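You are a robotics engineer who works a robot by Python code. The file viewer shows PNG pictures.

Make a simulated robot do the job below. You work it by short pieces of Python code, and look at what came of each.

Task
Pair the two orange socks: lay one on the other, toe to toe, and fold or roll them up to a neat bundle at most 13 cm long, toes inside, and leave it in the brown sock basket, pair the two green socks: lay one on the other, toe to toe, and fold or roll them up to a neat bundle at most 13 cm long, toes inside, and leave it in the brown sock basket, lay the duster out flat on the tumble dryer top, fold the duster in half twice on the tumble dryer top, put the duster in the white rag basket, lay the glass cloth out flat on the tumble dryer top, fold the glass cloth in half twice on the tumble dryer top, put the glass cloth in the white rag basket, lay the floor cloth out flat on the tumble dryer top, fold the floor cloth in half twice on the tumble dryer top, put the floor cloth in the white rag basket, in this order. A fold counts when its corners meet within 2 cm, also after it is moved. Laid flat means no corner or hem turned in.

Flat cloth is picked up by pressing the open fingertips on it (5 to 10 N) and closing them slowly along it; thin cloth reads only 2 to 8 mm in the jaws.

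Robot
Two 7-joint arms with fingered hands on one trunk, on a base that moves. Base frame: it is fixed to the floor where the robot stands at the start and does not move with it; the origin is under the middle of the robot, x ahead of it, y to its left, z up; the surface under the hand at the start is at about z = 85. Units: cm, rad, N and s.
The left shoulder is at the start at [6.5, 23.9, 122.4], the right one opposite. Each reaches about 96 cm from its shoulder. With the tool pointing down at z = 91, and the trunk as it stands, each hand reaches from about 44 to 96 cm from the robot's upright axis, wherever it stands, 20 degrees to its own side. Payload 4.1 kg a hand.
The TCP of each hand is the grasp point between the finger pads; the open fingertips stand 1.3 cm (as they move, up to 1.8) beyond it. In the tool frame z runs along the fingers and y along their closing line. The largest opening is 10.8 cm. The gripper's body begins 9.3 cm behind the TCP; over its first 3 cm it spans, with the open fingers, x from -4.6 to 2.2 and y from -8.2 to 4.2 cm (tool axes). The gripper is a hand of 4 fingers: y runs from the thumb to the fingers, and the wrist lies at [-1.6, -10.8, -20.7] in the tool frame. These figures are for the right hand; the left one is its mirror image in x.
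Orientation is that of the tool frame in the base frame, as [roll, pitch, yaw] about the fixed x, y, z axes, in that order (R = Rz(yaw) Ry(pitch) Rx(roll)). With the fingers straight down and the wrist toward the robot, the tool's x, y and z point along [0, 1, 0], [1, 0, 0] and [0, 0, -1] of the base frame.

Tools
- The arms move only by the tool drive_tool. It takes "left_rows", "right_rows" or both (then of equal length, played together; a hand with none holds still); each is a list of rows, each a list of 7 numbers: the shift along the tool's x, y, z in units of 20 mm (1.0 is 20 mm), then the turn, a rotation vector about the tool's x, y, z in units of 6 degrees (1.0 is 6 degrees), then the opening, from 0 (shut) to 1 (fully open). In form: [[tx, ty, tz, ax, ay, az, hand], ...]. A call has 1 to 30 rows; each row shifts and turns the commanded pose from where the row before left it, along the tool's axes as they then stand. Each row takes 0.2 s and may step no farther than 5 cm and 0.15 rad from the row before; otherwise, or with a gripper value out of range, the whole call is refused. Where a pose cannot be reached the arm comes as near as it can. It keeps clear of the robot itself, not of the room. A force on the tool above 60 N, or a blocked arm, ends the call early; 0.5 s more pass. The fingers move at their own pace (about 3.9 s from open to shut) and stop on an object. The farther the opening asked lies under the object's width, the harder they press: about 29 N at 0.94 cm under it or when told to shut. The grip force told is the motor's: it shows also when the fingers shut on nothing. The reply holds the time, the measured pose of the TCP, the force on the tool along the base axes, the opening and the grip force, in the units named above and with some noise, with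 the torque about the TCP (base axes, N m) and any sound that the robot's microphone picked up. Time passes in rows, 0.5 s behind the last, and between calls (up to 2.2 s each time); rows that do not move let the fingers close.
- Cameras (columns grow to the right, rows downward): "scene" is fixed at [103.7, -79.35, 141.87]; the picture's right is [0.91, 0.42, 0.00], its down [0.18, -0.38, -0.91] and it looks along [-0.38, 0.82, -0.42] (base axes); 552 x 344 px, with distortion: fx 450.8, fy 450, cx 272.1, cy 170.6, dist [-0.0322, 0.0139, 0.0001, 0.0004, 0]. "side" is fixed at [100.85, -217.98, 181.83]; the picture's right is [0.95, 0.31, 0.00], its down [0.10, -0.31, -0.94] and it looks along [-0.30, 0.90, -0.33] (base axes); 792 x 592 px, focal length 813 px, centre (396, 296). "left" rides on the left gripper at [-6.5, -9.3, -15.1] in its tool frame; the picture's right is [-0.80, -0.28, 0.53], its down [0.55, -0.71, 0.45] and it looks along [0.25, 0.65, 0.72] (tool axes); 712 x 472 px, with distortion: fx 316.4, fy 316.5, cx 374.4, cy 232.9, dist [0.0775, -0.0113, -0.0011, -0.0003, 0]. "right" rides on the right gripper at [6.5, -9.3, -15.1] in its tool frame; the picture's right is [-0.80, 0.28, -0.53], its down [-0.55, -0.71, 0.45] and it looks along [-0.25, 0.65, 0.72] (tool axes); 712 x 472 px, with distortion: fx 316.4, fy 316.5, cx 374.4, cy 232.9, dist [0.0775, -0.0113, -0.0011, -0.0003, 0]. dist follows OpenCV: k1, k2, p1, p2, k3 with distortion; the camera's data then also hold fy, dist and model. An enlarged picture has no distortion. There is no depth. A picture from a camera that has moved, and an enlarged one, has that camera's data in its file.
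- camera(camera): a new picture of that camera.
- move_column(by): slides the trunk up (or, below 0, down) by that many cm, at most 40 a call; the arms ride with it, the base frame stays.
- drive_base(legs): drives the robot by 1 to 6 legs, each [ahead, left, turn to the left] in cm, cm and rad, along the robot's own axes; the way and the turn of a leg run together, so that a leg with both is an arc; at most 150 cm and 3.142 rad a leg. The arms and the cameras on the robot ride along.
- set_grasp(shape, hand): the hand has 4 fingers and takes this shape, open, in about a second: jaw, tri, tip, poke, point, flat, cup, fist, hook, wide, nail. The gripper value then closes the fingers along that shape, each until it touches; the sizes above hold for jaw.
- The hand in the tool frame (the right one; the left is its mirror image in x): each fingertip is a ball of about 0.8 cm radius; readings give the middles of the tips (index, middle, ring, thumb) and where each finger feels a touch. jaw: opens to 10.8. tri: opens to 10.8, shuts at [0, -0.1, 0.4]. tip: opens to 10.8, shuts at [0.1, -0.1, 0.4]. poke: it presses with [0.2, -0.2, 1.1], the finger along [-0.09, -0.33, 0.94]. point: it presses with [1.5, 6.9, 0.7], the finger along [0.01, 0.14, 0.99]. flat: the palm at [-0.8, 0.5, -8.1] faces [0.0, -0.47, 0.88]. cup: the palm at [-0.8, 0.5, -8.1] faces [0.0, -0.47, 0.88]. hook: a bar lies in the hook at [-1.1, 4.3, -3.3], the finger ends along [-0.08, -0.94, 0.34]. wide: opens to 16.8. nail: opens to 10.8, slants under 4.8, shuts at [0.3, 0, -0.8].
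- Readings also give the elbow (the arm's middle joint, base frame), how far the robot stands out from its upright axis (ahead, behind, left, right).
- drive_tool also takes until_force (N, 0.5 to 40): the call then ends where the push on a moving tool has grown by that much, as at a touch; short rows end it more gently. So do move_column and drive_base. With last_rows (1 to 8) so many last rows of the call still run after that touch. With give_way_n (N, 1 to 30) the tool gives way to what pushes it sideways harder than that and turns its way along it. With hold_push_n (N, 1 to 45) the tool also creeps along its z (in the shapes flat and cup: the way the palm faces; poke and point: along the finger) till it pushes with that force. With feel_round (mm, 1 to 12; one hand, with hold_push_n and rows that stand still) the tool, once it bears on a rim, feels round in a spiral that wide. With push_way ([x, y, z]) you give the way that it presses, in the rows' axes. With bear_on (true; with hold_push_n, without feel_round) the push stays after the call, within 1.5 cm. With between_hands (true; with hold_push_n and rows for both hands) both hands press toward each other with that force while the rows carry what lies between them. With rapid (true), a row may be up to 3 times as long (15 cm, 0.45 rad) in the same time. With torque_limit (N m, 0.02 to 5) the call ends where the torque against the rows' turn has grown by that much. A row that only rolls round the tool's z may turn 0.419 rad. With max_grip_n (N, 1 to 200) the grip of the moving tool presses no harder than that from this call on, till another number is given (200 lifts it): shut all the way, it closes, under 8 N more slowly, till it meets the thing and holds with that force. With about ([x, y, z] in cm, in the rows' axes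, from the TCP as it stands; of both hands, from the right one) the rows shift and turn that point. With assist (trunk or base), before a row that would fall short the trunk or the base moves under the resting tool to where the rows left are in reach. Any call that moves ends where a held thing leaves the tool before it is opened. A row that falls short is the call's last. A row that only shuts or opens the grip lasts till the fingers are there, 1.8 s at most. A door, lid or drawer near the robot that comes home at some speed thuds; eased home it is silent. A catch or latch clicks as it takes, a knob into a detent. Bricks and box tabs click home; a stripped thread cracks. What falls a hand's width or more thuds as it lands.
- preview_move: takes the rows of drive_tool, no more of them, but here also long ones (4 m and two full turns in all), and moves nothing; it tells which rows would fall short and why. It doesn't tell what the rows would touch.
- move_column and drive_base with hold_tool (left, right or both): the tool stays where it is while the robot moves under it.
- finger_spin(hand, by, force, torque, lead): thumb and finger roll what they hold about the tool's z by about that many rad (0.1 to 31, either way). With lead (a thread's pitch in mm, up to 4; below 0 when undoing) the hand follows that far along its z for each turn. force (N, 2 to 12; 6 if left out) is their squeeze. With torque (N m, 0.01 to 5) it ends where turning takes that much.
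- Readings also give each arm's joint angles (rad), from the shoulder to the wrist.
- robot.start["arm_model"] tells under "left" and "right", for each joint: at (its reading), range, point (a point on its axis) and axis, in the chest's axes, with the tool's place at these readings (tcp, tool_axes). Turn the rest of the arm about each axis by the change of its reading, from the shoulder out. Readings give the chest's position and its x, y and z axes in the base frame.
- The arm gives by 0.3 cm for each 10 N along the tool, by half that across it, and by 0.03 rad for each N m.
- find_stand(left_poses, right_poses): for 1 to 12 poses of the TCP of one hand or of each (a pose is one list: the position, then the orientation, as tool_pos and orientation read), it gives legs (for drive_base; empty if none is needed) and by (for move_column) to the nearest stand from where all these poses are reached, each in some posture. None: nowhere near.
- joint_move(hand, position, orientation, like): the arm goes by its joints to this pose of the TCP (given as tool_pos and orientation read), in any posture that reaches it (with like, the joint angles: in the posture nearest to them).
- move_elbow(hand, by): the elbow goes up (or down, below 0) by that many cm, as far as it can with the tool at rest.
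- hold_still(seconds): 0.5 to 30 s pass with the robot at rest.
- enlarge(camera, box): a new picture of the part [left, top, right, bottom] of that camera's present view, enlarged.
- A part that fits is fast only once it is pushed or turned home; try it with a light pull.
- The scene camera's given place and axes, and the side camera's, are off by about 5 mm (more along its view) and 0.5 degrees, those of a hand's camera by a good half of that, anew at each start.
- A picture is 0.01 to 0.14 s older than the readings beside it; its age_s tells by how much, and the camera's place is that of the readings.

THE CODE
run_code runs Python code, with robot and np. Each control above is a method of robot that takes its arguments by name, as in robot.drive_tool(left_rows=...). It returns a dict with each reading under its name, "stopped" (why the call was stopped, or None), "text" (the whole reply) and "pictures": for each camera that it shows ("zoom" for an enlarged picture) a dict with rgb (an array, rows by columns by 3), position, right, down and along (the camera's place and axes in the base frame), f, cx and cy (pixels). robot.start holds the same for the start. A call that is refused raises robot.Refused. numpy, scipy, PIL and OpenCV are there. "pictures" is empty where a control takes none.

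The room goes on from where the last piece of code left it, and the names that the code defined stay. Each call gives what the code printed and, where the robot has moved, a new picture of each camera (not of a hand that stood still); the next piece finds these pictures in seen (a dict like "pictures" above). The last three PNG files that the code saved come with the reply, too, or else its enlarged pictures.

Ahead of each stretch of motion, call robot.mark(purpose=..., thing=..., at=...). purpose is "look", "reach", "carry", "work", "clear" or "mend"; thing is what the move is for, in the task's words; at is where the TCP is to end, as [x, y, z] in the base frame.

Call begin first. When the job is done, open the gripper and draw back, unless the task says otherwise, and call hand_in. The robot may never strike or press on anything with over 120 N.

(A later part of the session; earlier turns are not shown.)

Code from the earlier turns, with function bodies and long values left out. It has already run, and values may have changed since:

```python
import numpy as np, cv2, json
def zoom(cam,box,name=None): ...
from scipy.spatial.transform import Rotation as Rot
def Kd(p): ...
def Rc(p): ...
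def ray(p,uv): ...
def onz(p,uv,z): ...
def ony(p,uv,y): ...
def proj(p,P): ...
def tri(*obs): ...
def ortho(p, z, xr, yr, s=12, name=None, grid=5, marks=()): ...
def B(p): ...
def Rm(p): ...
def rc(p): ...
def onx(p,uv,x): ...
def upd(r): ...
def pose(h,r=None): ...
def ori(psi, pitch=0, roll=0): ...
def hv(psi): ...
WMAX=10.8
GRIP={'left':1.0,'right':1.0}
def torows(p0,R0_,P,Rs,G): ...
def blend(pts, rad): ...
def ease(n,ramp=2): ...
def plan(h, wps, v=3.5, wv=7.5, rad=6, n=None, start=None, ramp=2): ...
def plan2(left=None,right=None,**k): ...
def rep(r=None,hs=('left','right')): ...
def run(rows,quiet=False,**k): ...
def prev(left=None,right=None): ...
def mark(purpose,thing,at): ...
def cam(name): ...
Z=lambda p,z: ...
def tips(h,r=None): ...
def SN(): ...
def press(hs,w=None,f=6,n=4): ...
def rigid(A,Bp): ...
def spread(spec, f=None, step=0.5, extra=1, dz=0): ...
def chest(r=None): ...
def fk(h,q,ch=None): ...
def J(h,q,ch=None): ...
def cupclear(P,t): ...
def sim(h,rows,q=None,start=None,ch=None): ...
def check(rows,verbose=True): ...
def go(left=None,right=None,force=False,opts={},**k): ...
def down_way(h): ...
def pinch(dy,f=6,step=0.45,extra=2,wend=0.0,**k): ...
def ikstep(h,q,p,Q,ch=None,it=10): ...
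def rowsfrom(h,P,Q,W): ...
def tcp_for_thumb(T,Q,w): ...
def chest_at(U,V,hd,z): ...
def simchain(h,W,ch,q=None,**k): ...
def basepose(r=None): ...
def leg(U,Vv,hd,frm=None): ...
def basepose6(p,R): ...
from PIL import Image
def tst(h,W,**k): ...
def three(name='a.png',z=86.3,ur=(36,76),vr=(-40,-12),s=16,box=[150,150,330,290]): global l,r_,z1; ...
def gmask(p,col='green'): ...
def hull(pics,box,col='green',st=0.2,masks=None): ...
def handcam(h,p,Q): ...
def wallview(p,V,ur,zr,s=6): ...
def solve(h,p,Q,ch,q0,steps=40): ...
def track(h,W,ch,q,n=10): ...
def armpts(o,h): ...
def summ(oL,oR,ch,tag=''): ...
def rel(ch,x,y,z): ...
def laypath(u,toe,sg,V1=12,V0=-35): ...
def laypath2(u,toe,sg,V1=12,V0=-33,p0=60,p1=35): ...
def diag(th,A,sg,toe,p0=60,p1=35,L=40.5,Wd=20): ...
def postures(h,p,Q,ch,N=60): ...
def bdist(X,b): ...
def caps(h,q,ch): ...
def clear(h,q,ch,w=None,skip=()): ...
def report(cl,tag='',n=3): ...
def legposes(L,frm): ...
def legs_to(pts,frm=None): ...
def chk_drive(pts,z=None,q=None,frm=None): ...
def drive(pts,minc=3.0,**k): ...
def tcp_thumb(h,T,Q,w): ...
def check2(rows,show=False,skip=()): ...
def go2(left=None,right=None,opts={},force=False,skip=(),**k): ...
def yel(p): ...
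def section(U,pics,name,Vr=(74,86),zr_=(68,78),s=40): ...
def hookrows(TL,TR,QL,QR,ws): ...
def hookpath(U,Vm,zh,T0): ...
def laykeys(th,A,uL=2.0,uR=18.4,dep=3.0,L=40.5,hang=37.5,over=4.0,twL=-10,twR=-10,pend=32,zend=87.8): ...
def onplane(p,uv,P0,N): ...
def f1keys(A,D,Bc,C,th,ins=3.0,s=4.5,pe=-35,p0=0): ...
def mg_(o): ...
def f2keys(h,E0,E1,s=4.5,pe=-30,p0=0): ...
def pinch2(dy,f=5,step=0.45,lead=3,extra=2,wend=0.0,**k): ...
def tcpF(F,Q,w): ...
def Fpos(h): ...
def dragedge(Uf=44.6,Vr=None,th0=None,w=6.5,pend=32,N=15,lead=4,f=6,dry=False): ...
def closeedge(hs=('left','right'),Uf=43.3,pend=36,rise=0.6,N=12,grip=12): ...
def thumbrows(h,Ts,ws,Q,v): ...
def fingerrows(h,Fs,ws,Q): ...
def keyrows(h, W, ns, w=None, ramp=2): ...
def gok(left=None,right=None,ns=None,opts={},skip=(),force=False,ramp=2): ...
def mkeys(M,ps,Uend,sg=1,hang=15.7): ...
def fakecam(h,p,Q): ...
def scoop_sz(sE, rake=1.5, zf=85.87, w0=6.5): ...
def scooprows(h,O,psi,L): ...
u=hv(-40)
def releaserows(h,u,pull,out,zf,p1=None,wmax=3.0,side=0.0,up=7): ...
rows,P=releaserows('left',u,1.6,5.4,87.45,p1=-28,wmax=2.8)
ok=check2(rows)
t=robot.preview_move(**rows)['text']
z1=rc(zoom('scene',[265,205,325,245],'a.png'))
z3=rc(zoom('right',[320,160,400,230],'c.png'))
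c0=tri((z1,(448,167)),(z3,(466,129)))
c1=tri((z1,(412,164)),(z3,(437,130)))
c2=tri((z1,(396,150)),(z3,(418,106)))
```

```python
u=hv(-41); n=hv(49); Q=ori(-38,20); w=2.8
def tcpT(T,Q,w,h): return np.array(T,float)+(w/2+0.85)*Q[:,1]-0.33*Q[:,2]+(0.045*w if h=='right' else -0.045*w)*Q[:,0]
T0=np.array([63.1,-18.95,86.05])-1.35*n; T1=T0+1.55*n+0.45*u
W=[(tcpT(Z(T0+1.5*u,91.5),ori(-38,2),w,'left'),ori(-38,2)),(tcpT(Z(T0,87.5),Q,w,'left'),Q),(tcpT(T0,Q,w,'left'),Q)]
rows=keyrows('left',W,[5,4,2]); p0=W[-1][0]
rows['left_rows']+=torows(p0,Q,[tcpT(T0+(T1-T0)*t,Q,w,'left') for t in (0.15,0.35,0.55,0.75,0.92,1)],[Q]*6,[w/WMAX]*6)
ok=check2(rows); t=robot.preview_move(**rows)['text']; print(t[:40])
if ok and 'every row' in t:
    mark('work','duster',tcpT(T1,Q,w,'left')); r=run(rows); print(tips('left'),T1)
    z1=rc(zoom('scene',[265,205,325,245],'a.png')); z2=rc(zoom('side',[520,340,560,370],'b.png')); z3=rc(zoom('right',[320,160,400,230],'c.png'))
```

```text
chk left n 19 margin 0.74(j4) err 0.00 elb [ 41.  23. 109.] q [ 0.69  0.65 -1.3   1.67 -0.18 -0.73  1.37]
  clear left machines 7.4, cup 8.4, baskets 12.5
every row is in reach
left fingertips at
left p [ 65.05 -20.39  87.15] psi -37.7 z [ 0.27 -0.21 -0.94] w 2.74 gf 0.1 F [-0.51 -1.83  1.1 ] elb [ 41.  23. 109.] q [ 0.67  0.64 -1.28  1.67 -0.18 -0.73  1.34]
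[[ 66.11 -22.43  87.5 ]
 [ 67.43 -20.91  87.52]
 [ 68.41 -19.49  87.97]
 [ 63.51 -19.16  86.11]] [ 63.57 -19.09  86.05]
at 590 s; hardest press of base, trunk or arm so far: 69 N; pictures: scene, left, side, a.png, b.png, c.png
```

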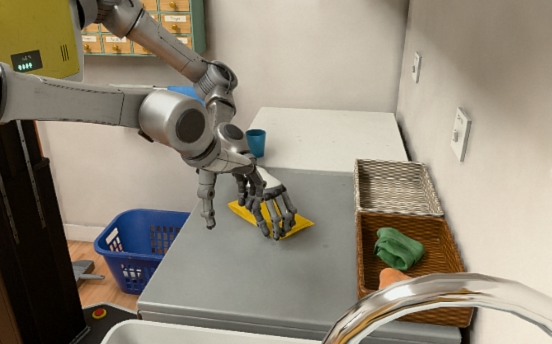

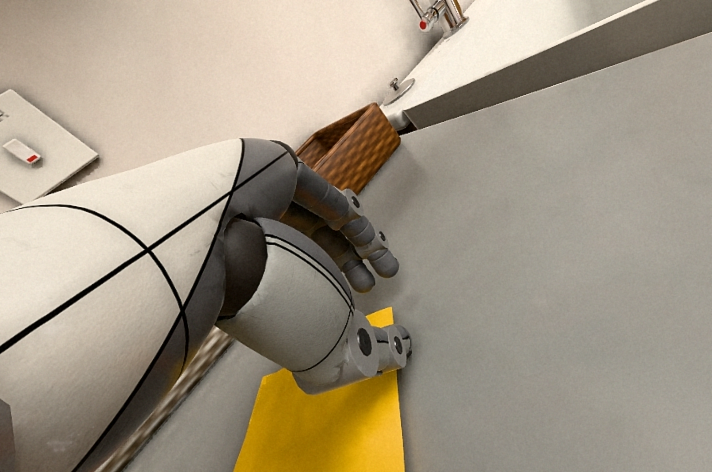

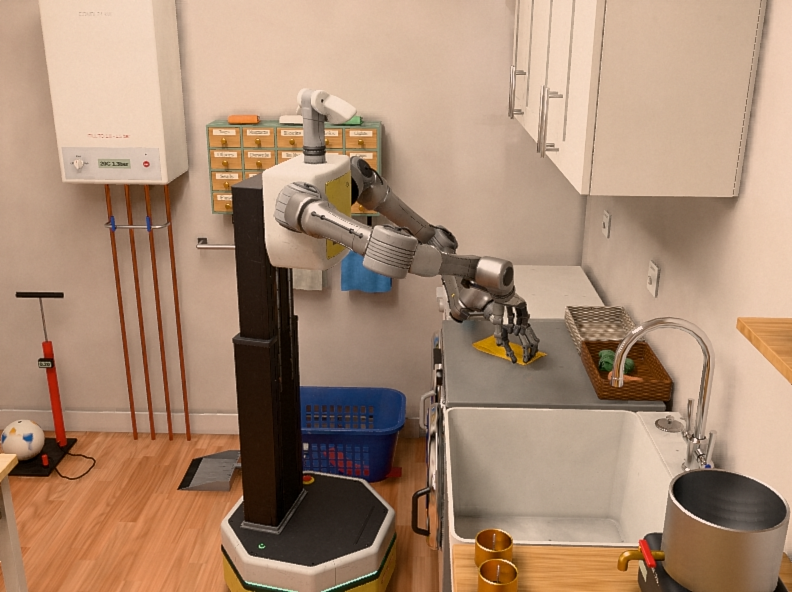

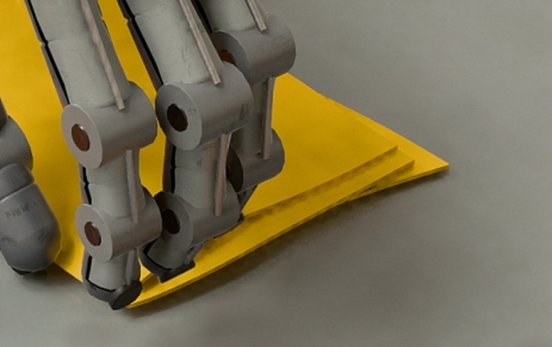

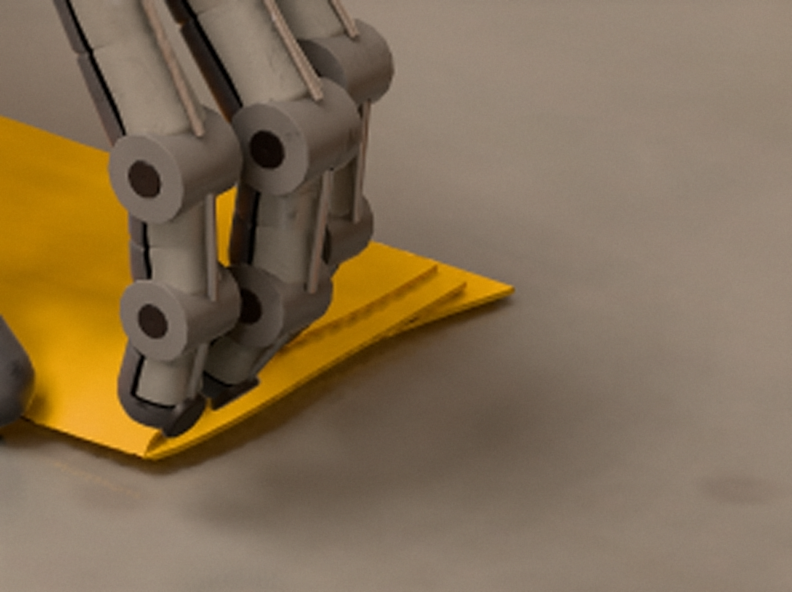

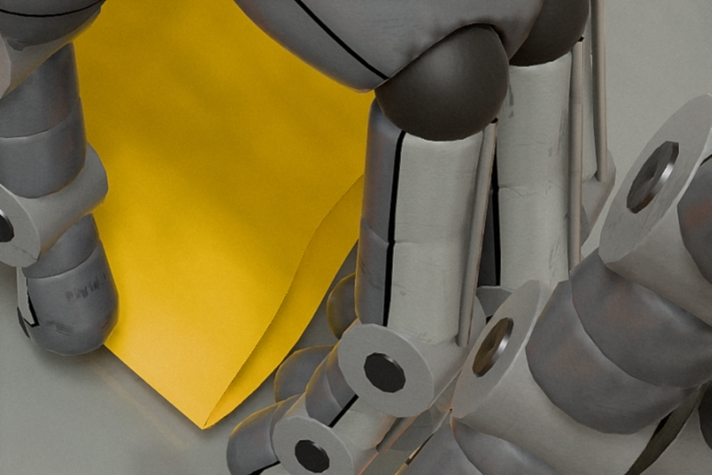

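```python
pL,QL=pose('left'); C0=np.array([63.8,-9.2,87.4]); Q1=ori(-42,1)
W=[(pL-0.9*n+[0,0,1.2],QL,3.2),(Z(pL-1.5*u+1*n,91.5),ori(-40,10),5.5),(Z(C0,91),Q1,7.4),(C0,Q1,7.4)]
mark('reach','duster',C0); r=gok(W,None,[2,4,5,3]); print(tips('left'))
def slide(h,tgt,dyaw,N=16,lead=5,f=5):
    p,Q=pose(h); ts=ease(N,3); tgt=Z(tgt,p[2])
    P=[p+(tgt-p)*t for t in ts]; Qs=[Rot.from_euler('z',dyaw*t,degrees=True).as_matrix()@Q for t in ts]
    rows=rowsfrom(h,[p]*lead+P,[Q]*lead+Qs,[GRIP[h]*WMAX]*(N+lead))
    ok=check2(rows); t=robot.preview_move(**rows)['text']; print(t[:60])
    if ok and 'every row' in t: return run(rows,hold_push_n=f)
if r and not r['stopped']:
    mark('work','duster',(46.7,-4.8,86.8)); r=slide('left',(46.7,-4.8),-48); print(tips('left'))
    z2=rc(zoom('side',[410,315,510,385],'b.png')); r_=cam('right'); l=cam('left'); Image.fromarray(np.hstack([ortho(p,85.7,(34,60),(-20,12),19,grid=2) for p in (l,r_)])).save('a.png')
```

```text
chk left n 16 margin 0.57(j4) err 0.00 elb [ 44.  29. 119.] q [ 0.86  0.92 -1.45  1.86  0.4  -0.73  1.09]
  clear left machines 7.7, cup 8.6, panel 14.9
  step 2.2 cm 2.6 deg
left p [63.89 -9.29 87.29] psi -42.2 z [ 0.01 -0.02 -1.  ] w 7.57 gf 0.1 F [-0.64 -0.44 -0.2 ] elb [ 44.  29. 119.] q [ 0.86  0.92 -1.45  1.85  0.4  -0.72  1.09]
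[[ 66.54 -12.97  87.  ]
 [ 67.85 -11.62  87.  ]
 [ 69.11 -10.29  87.33]
 [ 60.92  -5.9   86.8 ]]
 chk left n 21 margin 0.35(j4) err 0.00 elb [ 44.  34. 128.] q [ 1.07  1.14 -1.92  2.16  0.5  -0.27  0.48]
  clear left machines 8.5, panel 11.7, cup 14.4
every row is in reach
left fingertips at the last pose, as n
left p [46.81 -4.79 86.7 ] psi -90.0 z [-0.   -0.02 -1.  ] w 5.24 gf 0.2 F [ 1.04 -1.85  6.3 ] elb [ 44.  34. 127.] q [ 1.04  1.13 -1.9   2.15  0.51 -0.28  0.46]
[[45.92 -8.   86.38]
 [47.82 -8.1  86.32]
 [49.45 -7.47 86.71]
 [47.07 -1.2  86.32]]
at 599 s; hardest press of base, trunk or arm so far: 69 N; pictures: scene, left, side, b.png, a.png
```

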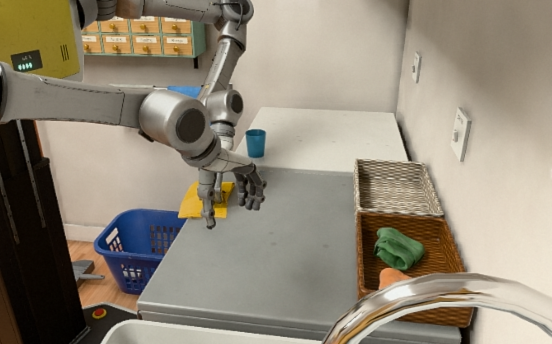

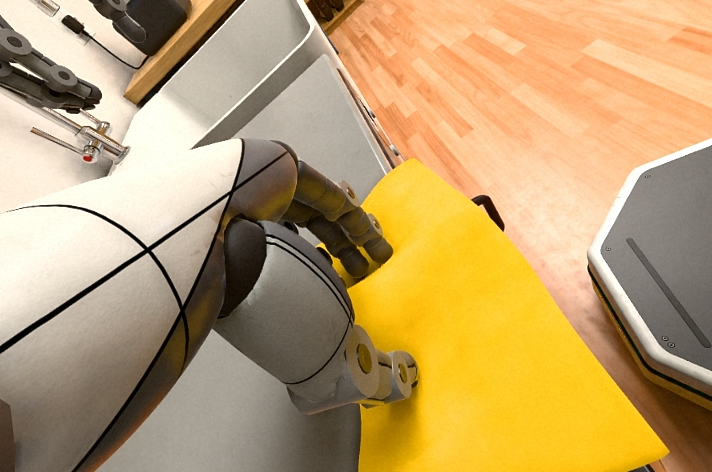

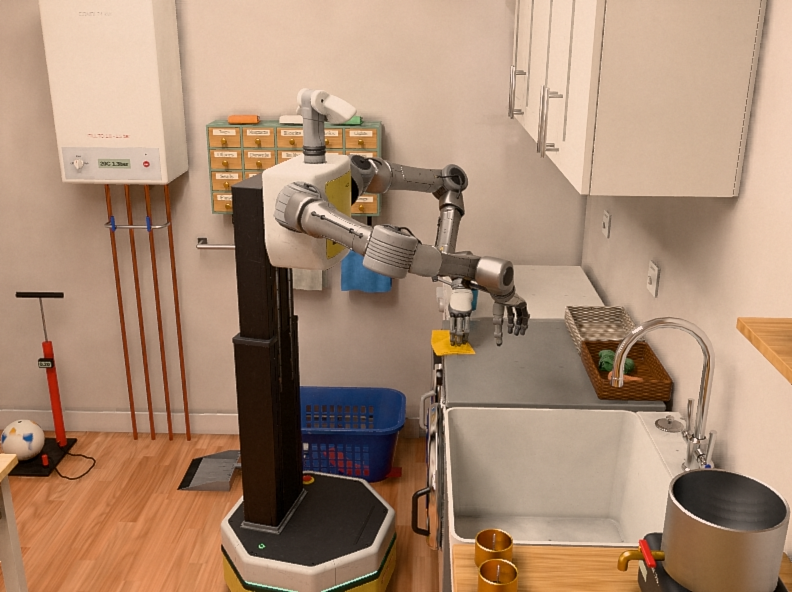

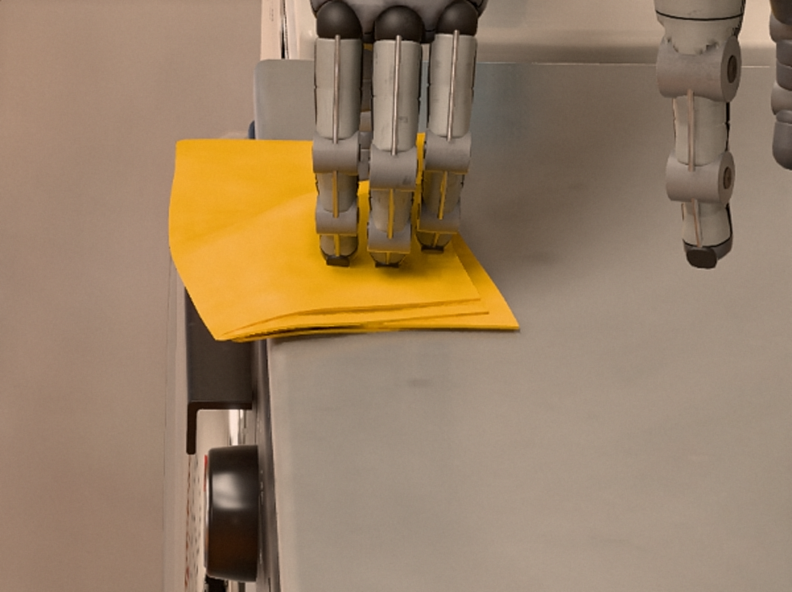

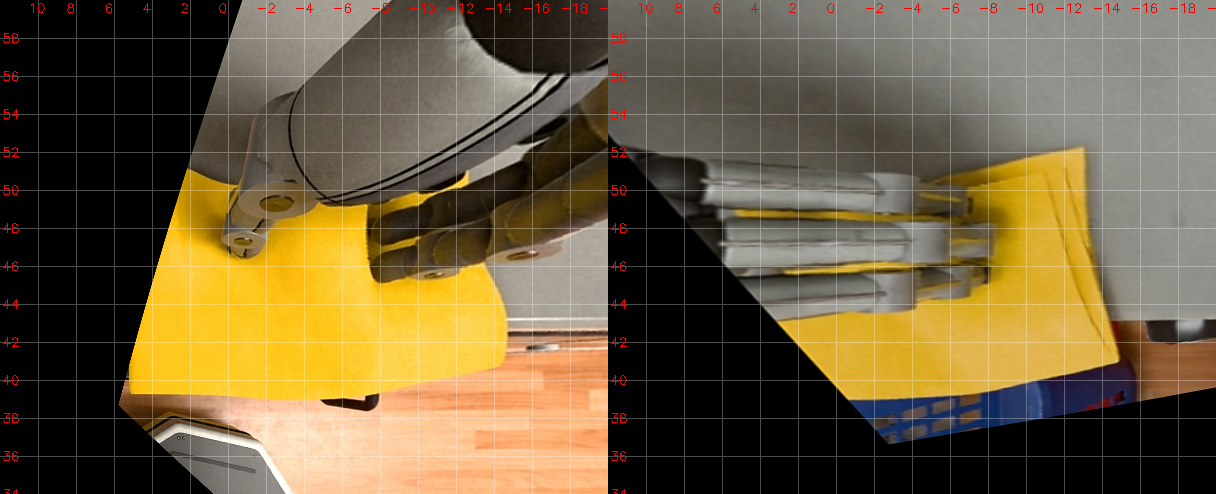

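```python
GRIP['left']=7.4/WMAX
mark('work','duster',(46.8,-4.8,86.8))
rows={'left_rows':[[0,0,-0.03,0,0,0,7.8/WMAX],[0,0,-0.03,0,0,0,8.0/WMAX],[0,0,-0.02,0,0,0,8.0/WMAX],[0,0,0,0,0,0,8.0/WMAX]]}
r=run(rows); print(tips('left'))
z2=rc(zoom('side',[410,315,510,385],'b.png')); r_=cam('right'); l=cam('left'); Image.fromarray(np.hstack([ortho(p,85.7,(34,60),(-20,12),19,grid=2) for p in (l,r_)])).save('a.png')
```

```text
left p [46.73 -4.77 86.75] psi -90.0 z [-0.   -0.01 -1.  ] w 6.43 gf 3.7 F [-0.02  1.04  3.7 ] elb [ 44.  34. 127.] q [ 1.04  1.13 -1.9   2.15  0.51 -0.29  0.46]
[[45.91 -8.66 86.43]
 [47.74 -9.2  86.43]
 [49.37 -9.02 86.82]
 [47.   -1.18 86.38]]
at 602 s; hardest press of base, trunk or arm so far: 69 N; pictures: scene, left, side, b.png, a.png
```

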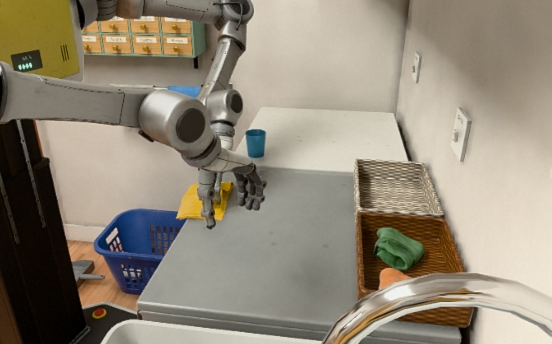

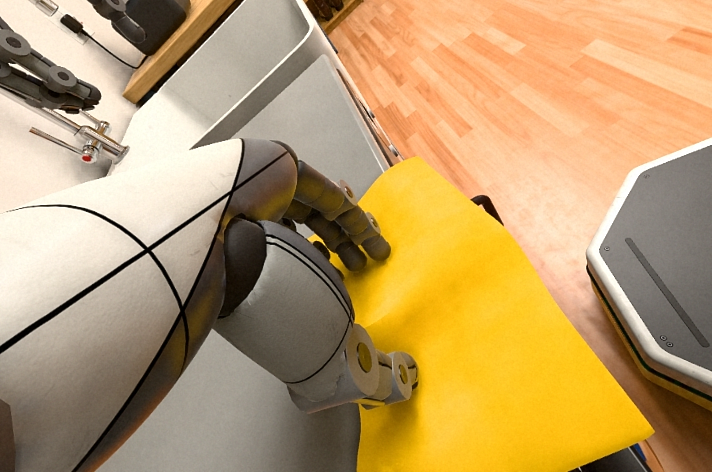

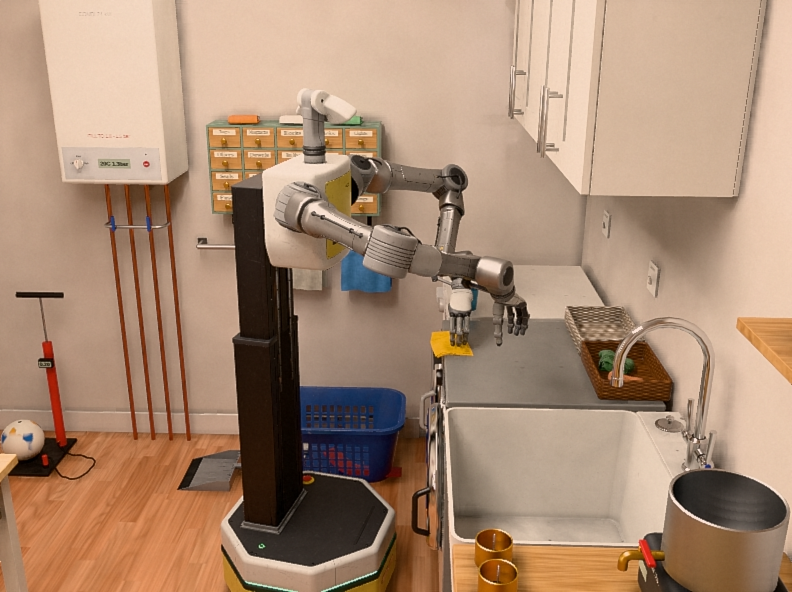

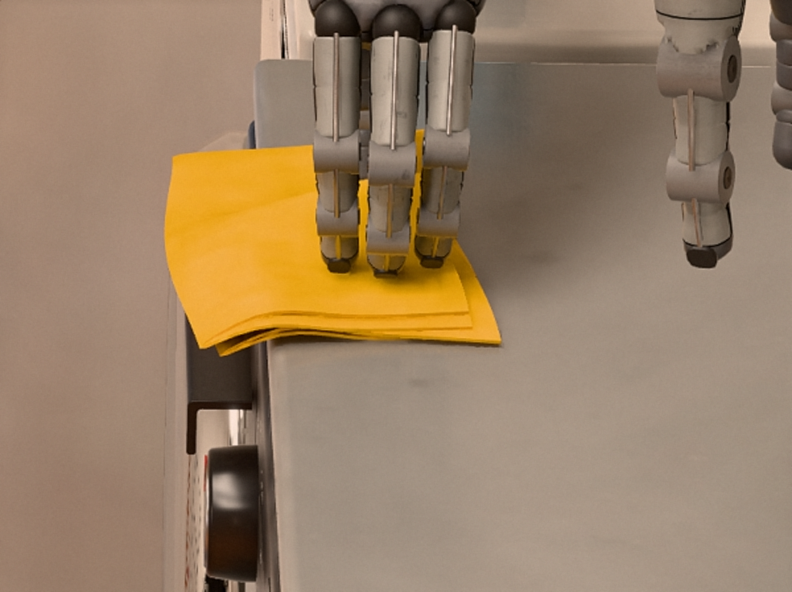

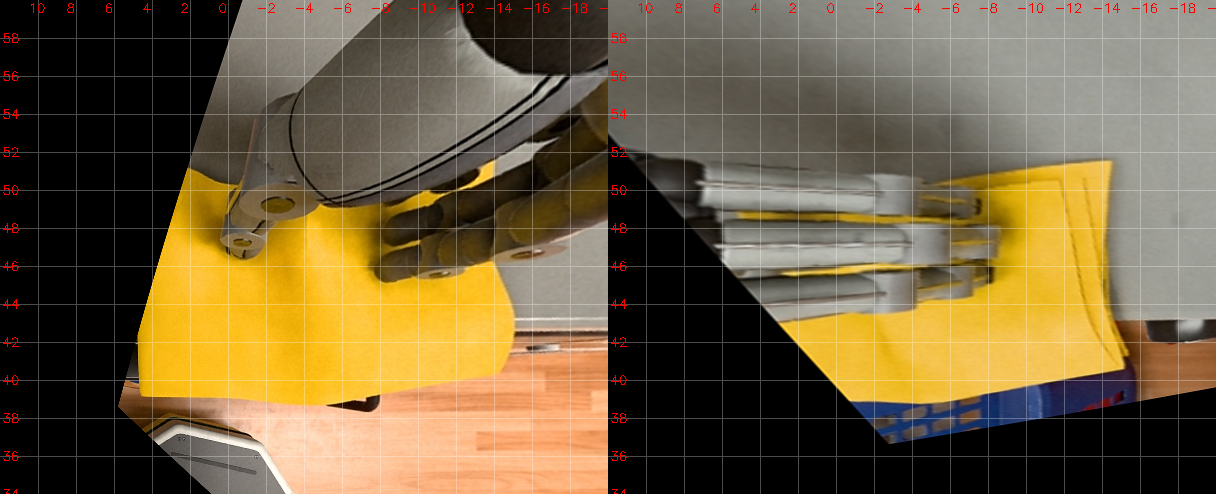

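```python
rows={'left_rows':[[0,0.05,-0.02,0,0,0,8.6/WMAX],[0,0.1,-0.02,0,0,0,9.0/WMAX],[0,0.1,-0.02,0,0,0,9.4/WMAX],[0,0.1,-0.02,0,0,0,9.6/WMAX],[0,0,-0.03,0,0,0,9.6/WMAX]]}
r=run(rows); print(tips('left'))
z2=rc(zoom('side',[410,315,510,385],'b.png')); r_=cam('right'); l=cam('left'); Image.fromarray(np.hstack([ortho(p,85.7,(34,60),(-20,12),19,grid=2) for p in (l,r_)])).save('a.png')
```

```text
left p [46.76 -5.5  86.86] psi -90.0 z [-0.01 -0.02 -1.  ] w 9.51 gf 0.0 F [-1.11  1.97  1.2 ] elb [ 44.  33. 127.] q [ 1.04  1.11 -1.89  2.15  0.52 -0.3   0.46]
[[ 45.9  -11.09  86.4 ]
 [ 47.76 -10.96  86.49]
 [ 49.41 -11.07  86.87]
 [ 47.52   0.19  86.52]]
at 603 s; hardest press of base, trunk or arm so far: 69 N; pictures: scene, left, side, b.png, a.png
```

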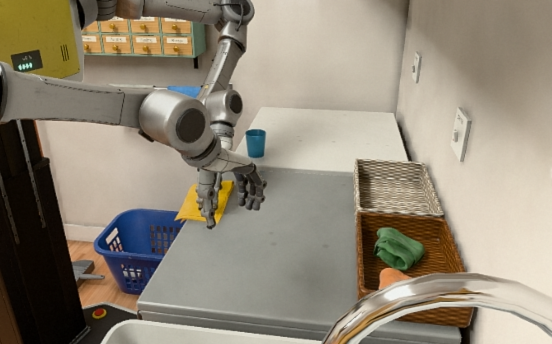

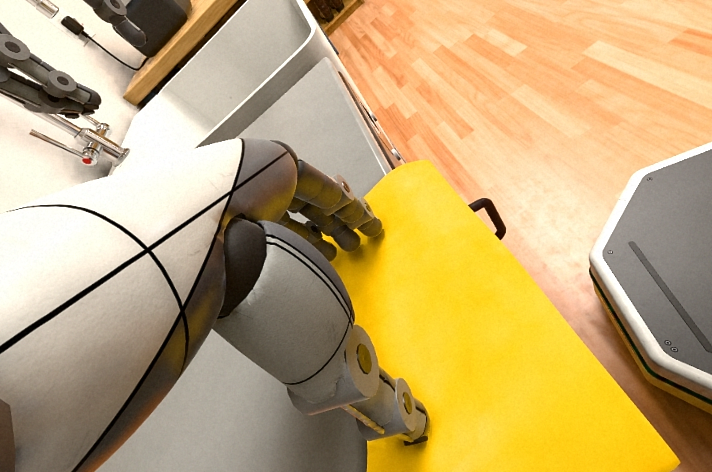

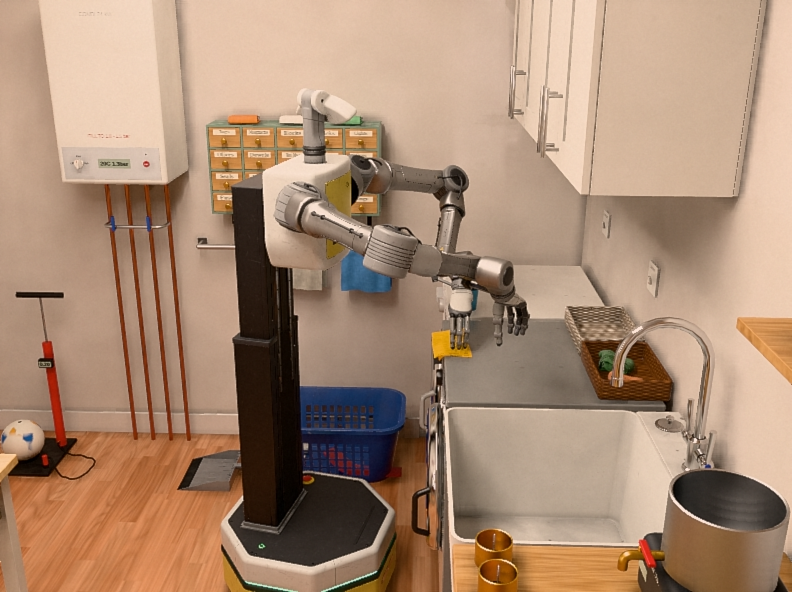

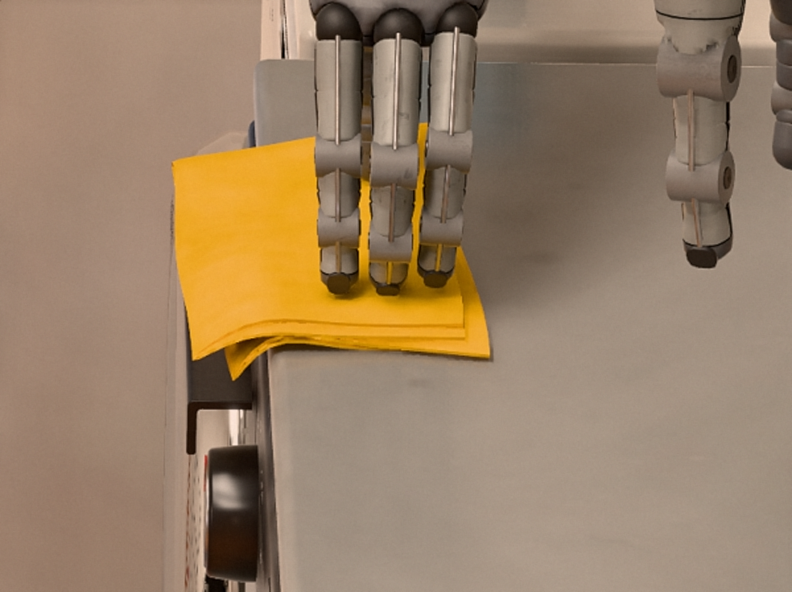

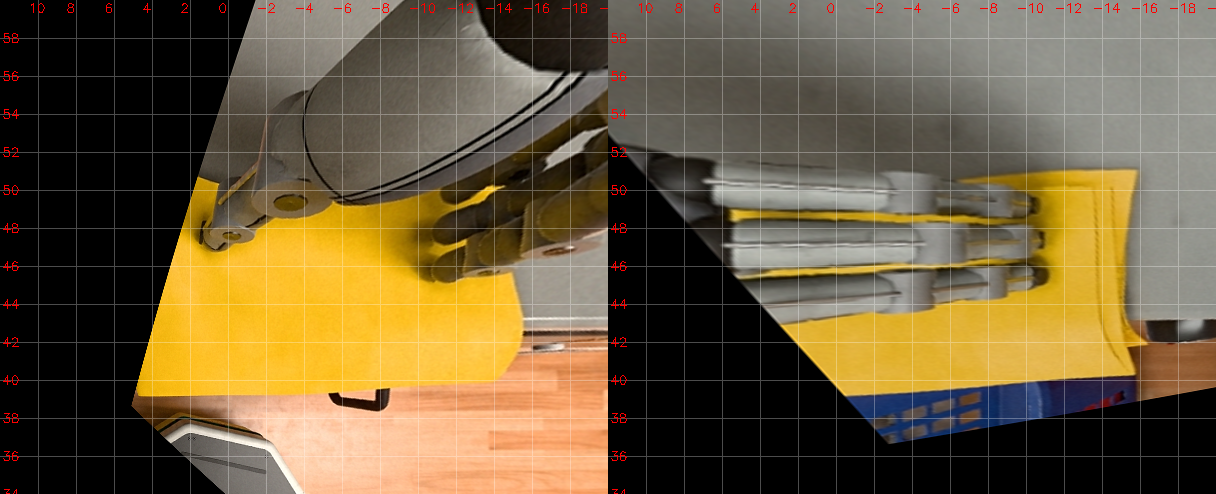

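```python
pL,QL=pose('left')
W=[(Z(pL,90.5),QL,9.6),((43.5,-5,92.5),ori(-50,8),8),((39.5,-5.5,91),ori(-15,22),6.8),((37.6,-5.5,88),ori(0,34),6.5)]
mark('reach','duster',W[-1][0]); r=gok(W,None,[3,6,6,4]); print(tips('left'))
if r:
    z2=rc(zoom('side',[420,320,490,372],'b.png')); z3=rc(zoom('right',[70,0,250,150],'c.png')); r_=cam('right'); l=cam('left'); z1=rc(zoom('scene',[165,170,255,230],'a.png'))
```

```text
chk left n 21 margin 0.07(j4) err 0.00 elb [15. 29. 99.] q [-0.06  0.58 -1.35  2.06 -1.18 -1.55  1.66]
  clear left machines 8.5, panel 11.6, doors 12.8
  step 1.2 cm 6.8 deg
left p [37.57 -5.39 88.03] psi -0.3 z [ 0.56 -0.   -0.83] w 6.55 gf 0.1 F [-0.57 -1.29  1.9 ] elb [15. 30. 99.] q [-0.06  0.59 -1.35  2.07 -1.18 -1.54  1.67]
[[41.09 -6.24 89.95]
 [41.15 -4.42 89.91]
 [40.98 -2.69 90.37]
 [34.33 -4.94 85.55]]
at 609 s; hardest press of base, trunk or arm so far: 69 N; pictures: scene, left, side, b.png, c.png, a.png
```

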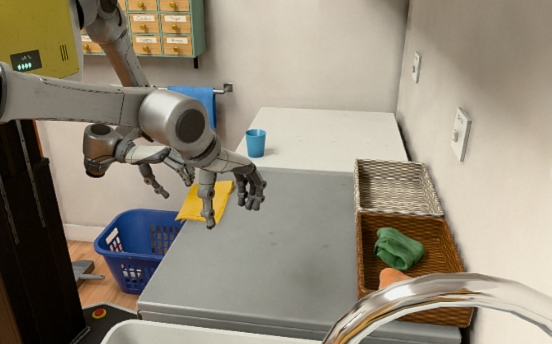

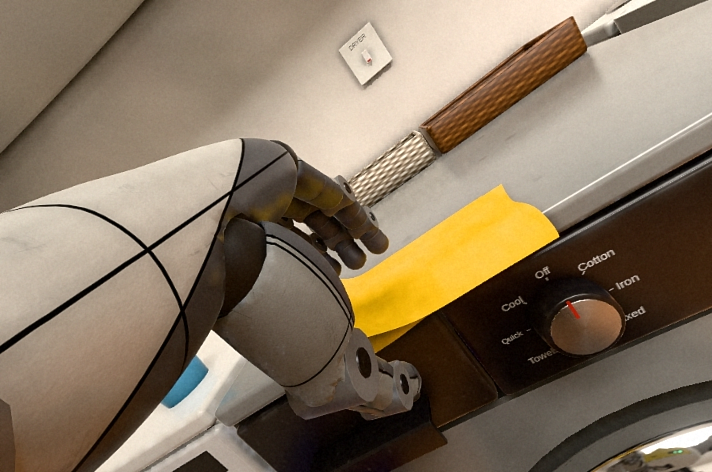

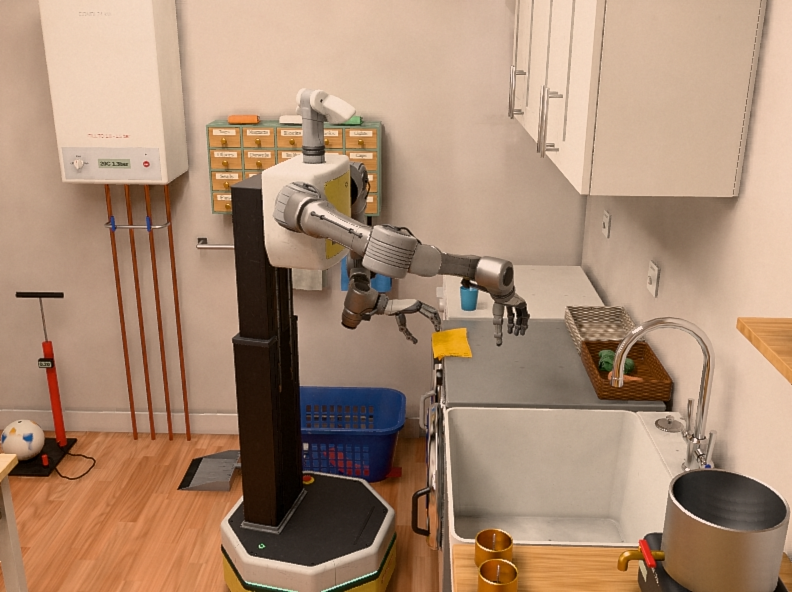

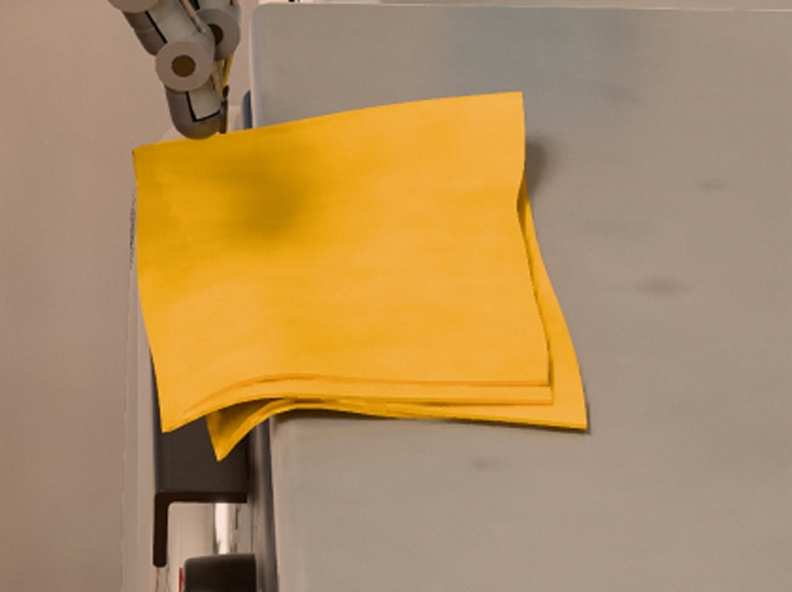

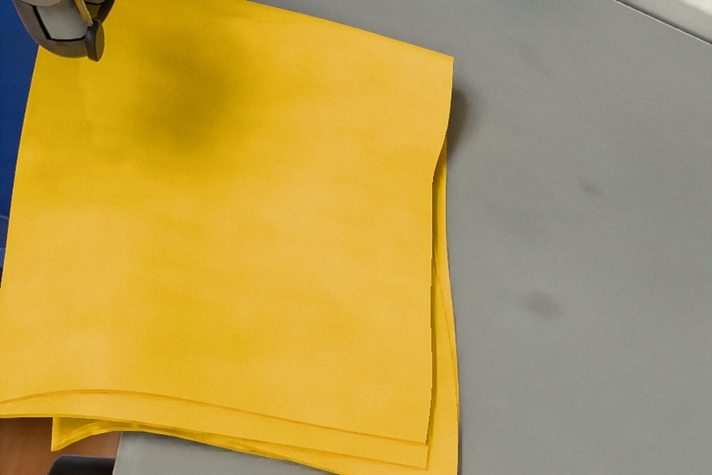

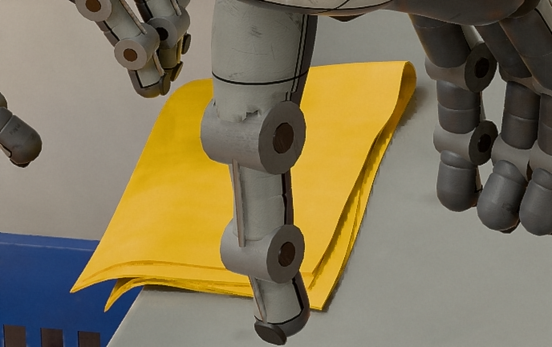

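```python
z3=rc(zoom('right',[50,70,210,140],'c.png')); zl=rc(zoom('left',[350,170,590,370],'a.png')); print(z3['rgb'].shape,zl['rgb'].shape)
```

```text
(475, 712, 3) (475, 712, 3)
at 609 s; hardest press of base, trunk or arm so far: 69 N; pictures: c.png, a.png
```

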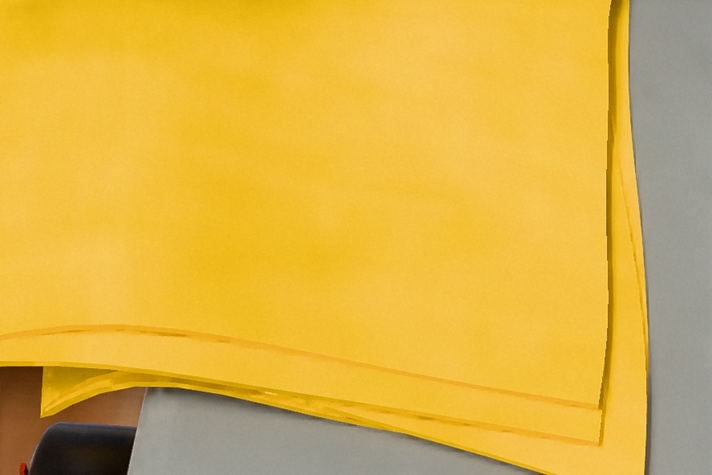

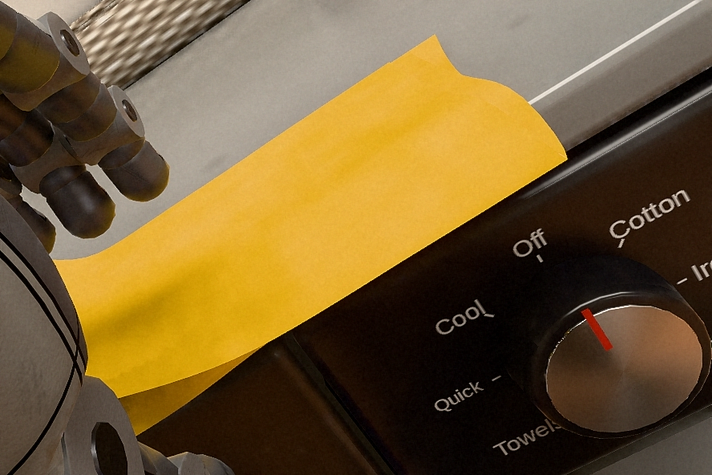

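```python
z3=rc(zoom('right',[35,60,215,180],'c.png'))
print('top crease corner',tri((zl,(567,159)),(z2,(163,432))))
print('lowest free corner',tri((zl,(435,36)),(z2,(587,428))),onz(z2,(587,428),85.3),onz(zl,(435,36),85.4))
print('top free corner',tri((zl,(388,63)),(z2,(549,382))))
print('knob red',tri((zl,(587,312)),(z2,(181,578))), onx(zl,(587,312),40.2),'knob top',onx(zl,(590,262),42.6))
```

```text
top crease corner (array([ 39.44, -15.38,  85.19]), [0.61, 0.61])
lowest free corner (array([ 50.57, -16.07,  85.76]), [0.61, 0.61]) [ 50.91 -13.58  85.3 ] [ 49.88 -16.21  85.4 ]
top free corner (array([ 49.66, -14.06,  86.19]), [0.59, 0.59])
knob red (array([ 39.98, -13.99,  80.51]), [0.52, 0.52]) [ 40.2  -14.23  79.69] knob top [ 42.6  -15.38  79.21]
at 609 s; hardest press of base, trunk or arm so far: 69 N; pictures: c.png
```

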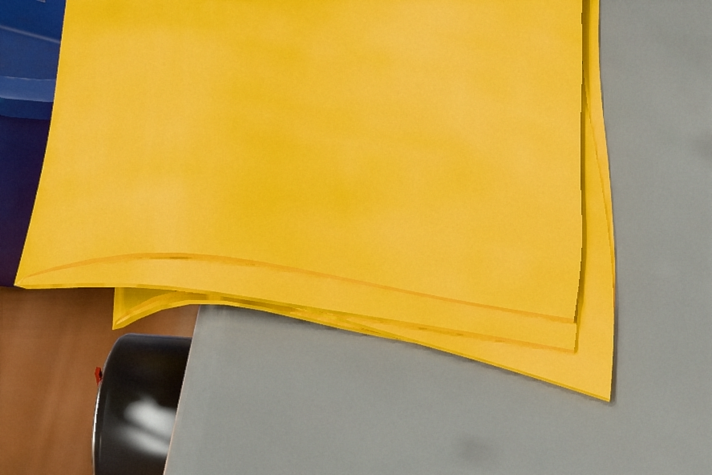

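```python
tc=tri((zl,(567,159)),(z3,(15,287))); lc=tri((zl,(435,36)),(z3,(610,400))); print('top crease',tc,'lowest free',lc,'knob red',tri((zl,(587,312)),(z3,(98,372))))
print('top free',onz(z3,(577,322),lc[0][2]+.6),'2nd',onz(z3,(576,351),lc[0][2]+.4),tri((zl,(388,63)),(z3,(577,322))))
print('lower crease', onx(z3,(113,328),41.0),onx(z3,(113,328),41.5), tri((z3,(113,328)),(z2,(219,461))), tri((z3,(15,287)),(z2,(163,432))))
print('top edge', [onx(zl,a,39.3).round(1) for a in ((450,228),(350,290),(265,347),(150,390))],'lower',[onx(zl,(140,430),x).round(1) for x in (39.5,40.5)])
```

```text
top crease (array([ 39.9 , -15.4 ,  84.55]), [0.41, 0.41]) lowest free (array([ 50.97, -16.06,  85.31]), [0.41, 0.41]) knob red (array([ 40.41, -13.89,  79.89]), [0.45, 0.45])
top free [ 50.24 -13.79  85.91] 2nd [ 50.28 -14.56  85.71] (array([ 50.14, -14.06,  85.7 ]), [0.35, 0.35])
lower crease [ 41.   -13.26  81.56] [ 41.5  -14.95  83.78] (array([ 41.5 , -15.78,  85.01]), [0.28, 0.28]) (array([ 40.05, -15.71,  85.74]), [0.32, 0.32])
top edge [array([ 39.3, -12.4,  84.6]), array([39.3, -9.5, 84.5]), array([39.3, -6.7, 84.3]), array([39.3, -3.2, 85. ])] lower [array([39.5, -2.1, 83.9]), array([40.5, -1.5, 83.2])]
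at 609 s; hardest press of base, trunk or arm so far: 69 N; pictures: none, as the robot has not moved
```

```python
ps=-10; u=hv(ps); O=np.array([41.4,-12.0])
L=[(-6.3,85.0,36,6.2),(-5.4,84.3,39,5.9),(-4.4,83.5,42,5.6),(-3.4,82.9,45,5.3),(-2.5,82.5,48,5.0),(-1.8,82.6,50,4.6),(-1.45,83.2,51,4.1),(-1.15,83.9,51,3.5),(-0.8,84.6,50,2.9),(-0.4,85.2,49,2.3),(-0.1,85.6,47,1.7),(0,85.8,45,1.1),(0,85.9,43,0.5),(0,86,42,0),(0,86,42,0),(0,86,42,0)]
rows,P=scooprows('left',O,ps,L)
pL,QL=pose('left'); Qs=[ori(ps*min(1,(i+1)/4),x[2]) for i,x in enumerate(L)]; P=[p+np.array([0,(pL[1]-P[0][1])*max(0,1-(i+1)/4),0]) for i,p in enumerate(P)]
rows=rowsfrom('left',P,Qs,[x[3] for x in L]); ok=check2(rows); t=robot.preview_move(**rows)['text']; print(t[:200],np.abs(np.array(rows['left_rows'])).max(0))
if 'every row' in t:
    mark('mend','duster',P[-1]); r=run(rows,max_grip_n=12); print(tips('left'))
    z2=rc(zoom('side',[420,320,490,372],'b.png')); z3=rc(zoom('right',[35,60,215,180],'c.png'))
```

```text
chk left n 16 margin 0.49(j6) err 0.00 elb [20. 26. 99.] q [ 0.08  0.53 -1.38  1.88 -1.23 -1.4   1.75]
  clear left panel 6.3, machines 7.1, doors 9.9
every row is in reach
left fingertips at the last pose, as now bent (base frame): [[46.8, -1.0, 89.2], [46.6, 0.9, 89.2], [46.2, 2.6, 89.6], [40.6, -0.3, 83.8]] [0.8  0.23 0.57 0.5  0.29 0.33 0.57]
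left p [ 41.74 -12.03  86.78] psi -10.2 z [ 0.66 -0.11 -0.74] w 0.0 gf 10.6 F [-1.97 -1.84  1.1 ] elb [20. 26. 98.] q [ 0.09  0.53 -1.38  1.87 -1.23 -1.41  1.75]
[[ 42.19 -13.09  86.63]
 [ 42.74 -11.25  86.64]
 [ 42.22  -9.27  86.73]
 [ 41.24 -11.89  85.61]]
at 612 s; hardest press of base, trunk or arm so far: 69 N; pictures: scene, left, side, b.png, c.png
```

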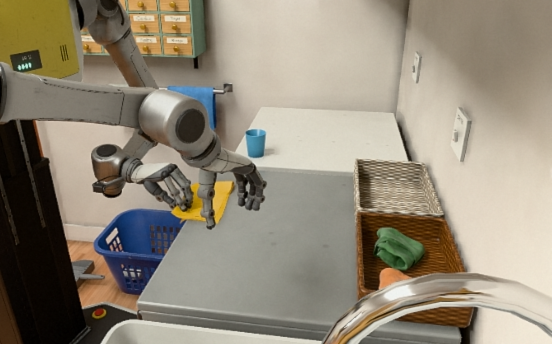

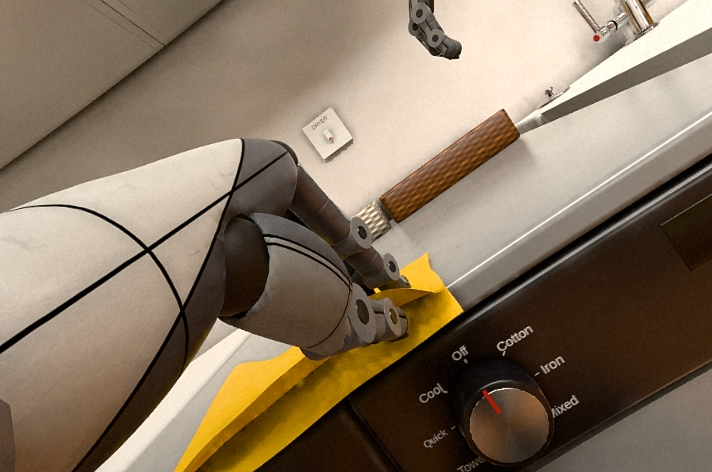

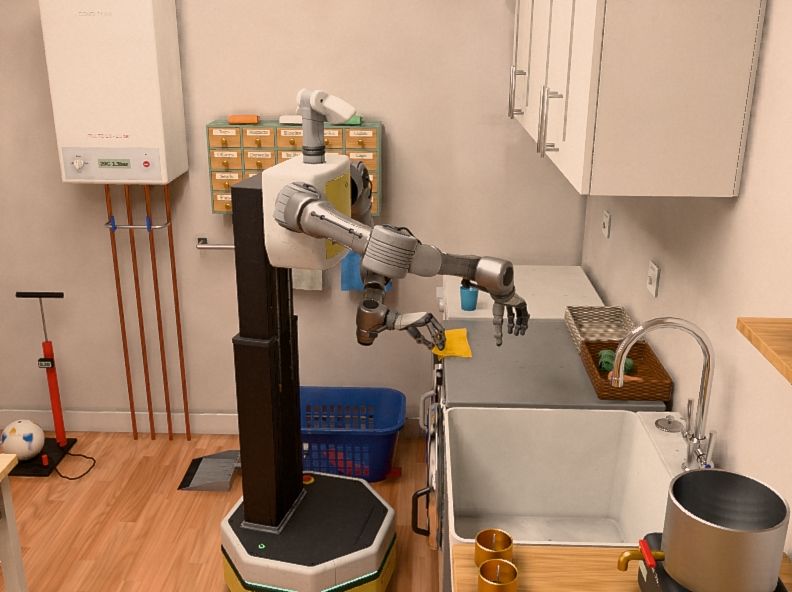

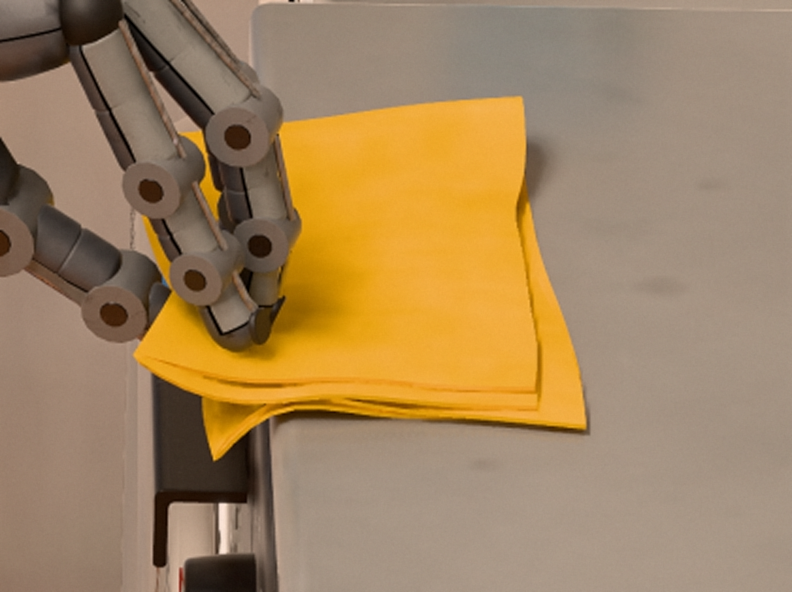

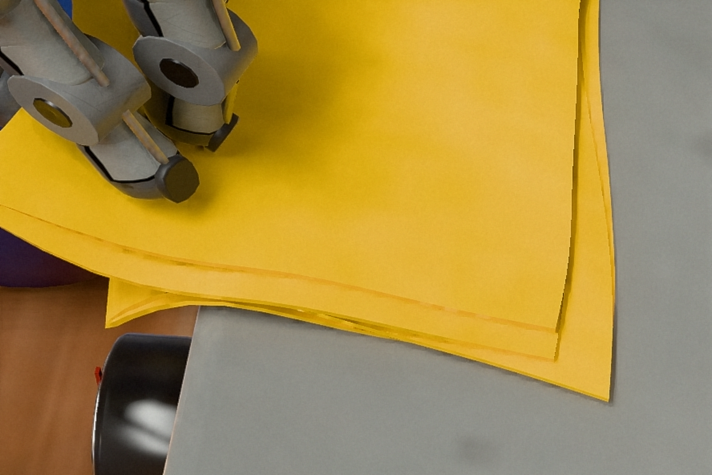

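```python
pL,QL=pose('left'); dl=np.array([1.1,-1.25,0.35])
P=[pL+dl*t+[0,0,z] for t,z in ((0.1,0.3),(0.35,0.5),(0.65,0.45),(0.9,0.2),(1,0))]
mark('mend','duster',P[-1]); r=run(rowsfrom('left',P,QL,[0]*5))
z2=rc(zoom('side',[420,320,490,372],'b.png')); z3=rc(zoom('right',[35,60,215,180],'c.png'))
```

```text
left p [ 42.85 -13.26  87.15] psi -10.1 z [ 0.66 -0.11 -0.74] w 0.0 gf 12.4 F [-2.44 -1.29 -0.2 ] elb [21. 25. 98.] q [ 0.12  0.51 -1.38  1.86 -1.2  -1.41  1.73]
at 614 s; hardest press of base, trunk or arm so far: 69 N; pictures: scene, left, side, b.png, c.png
```

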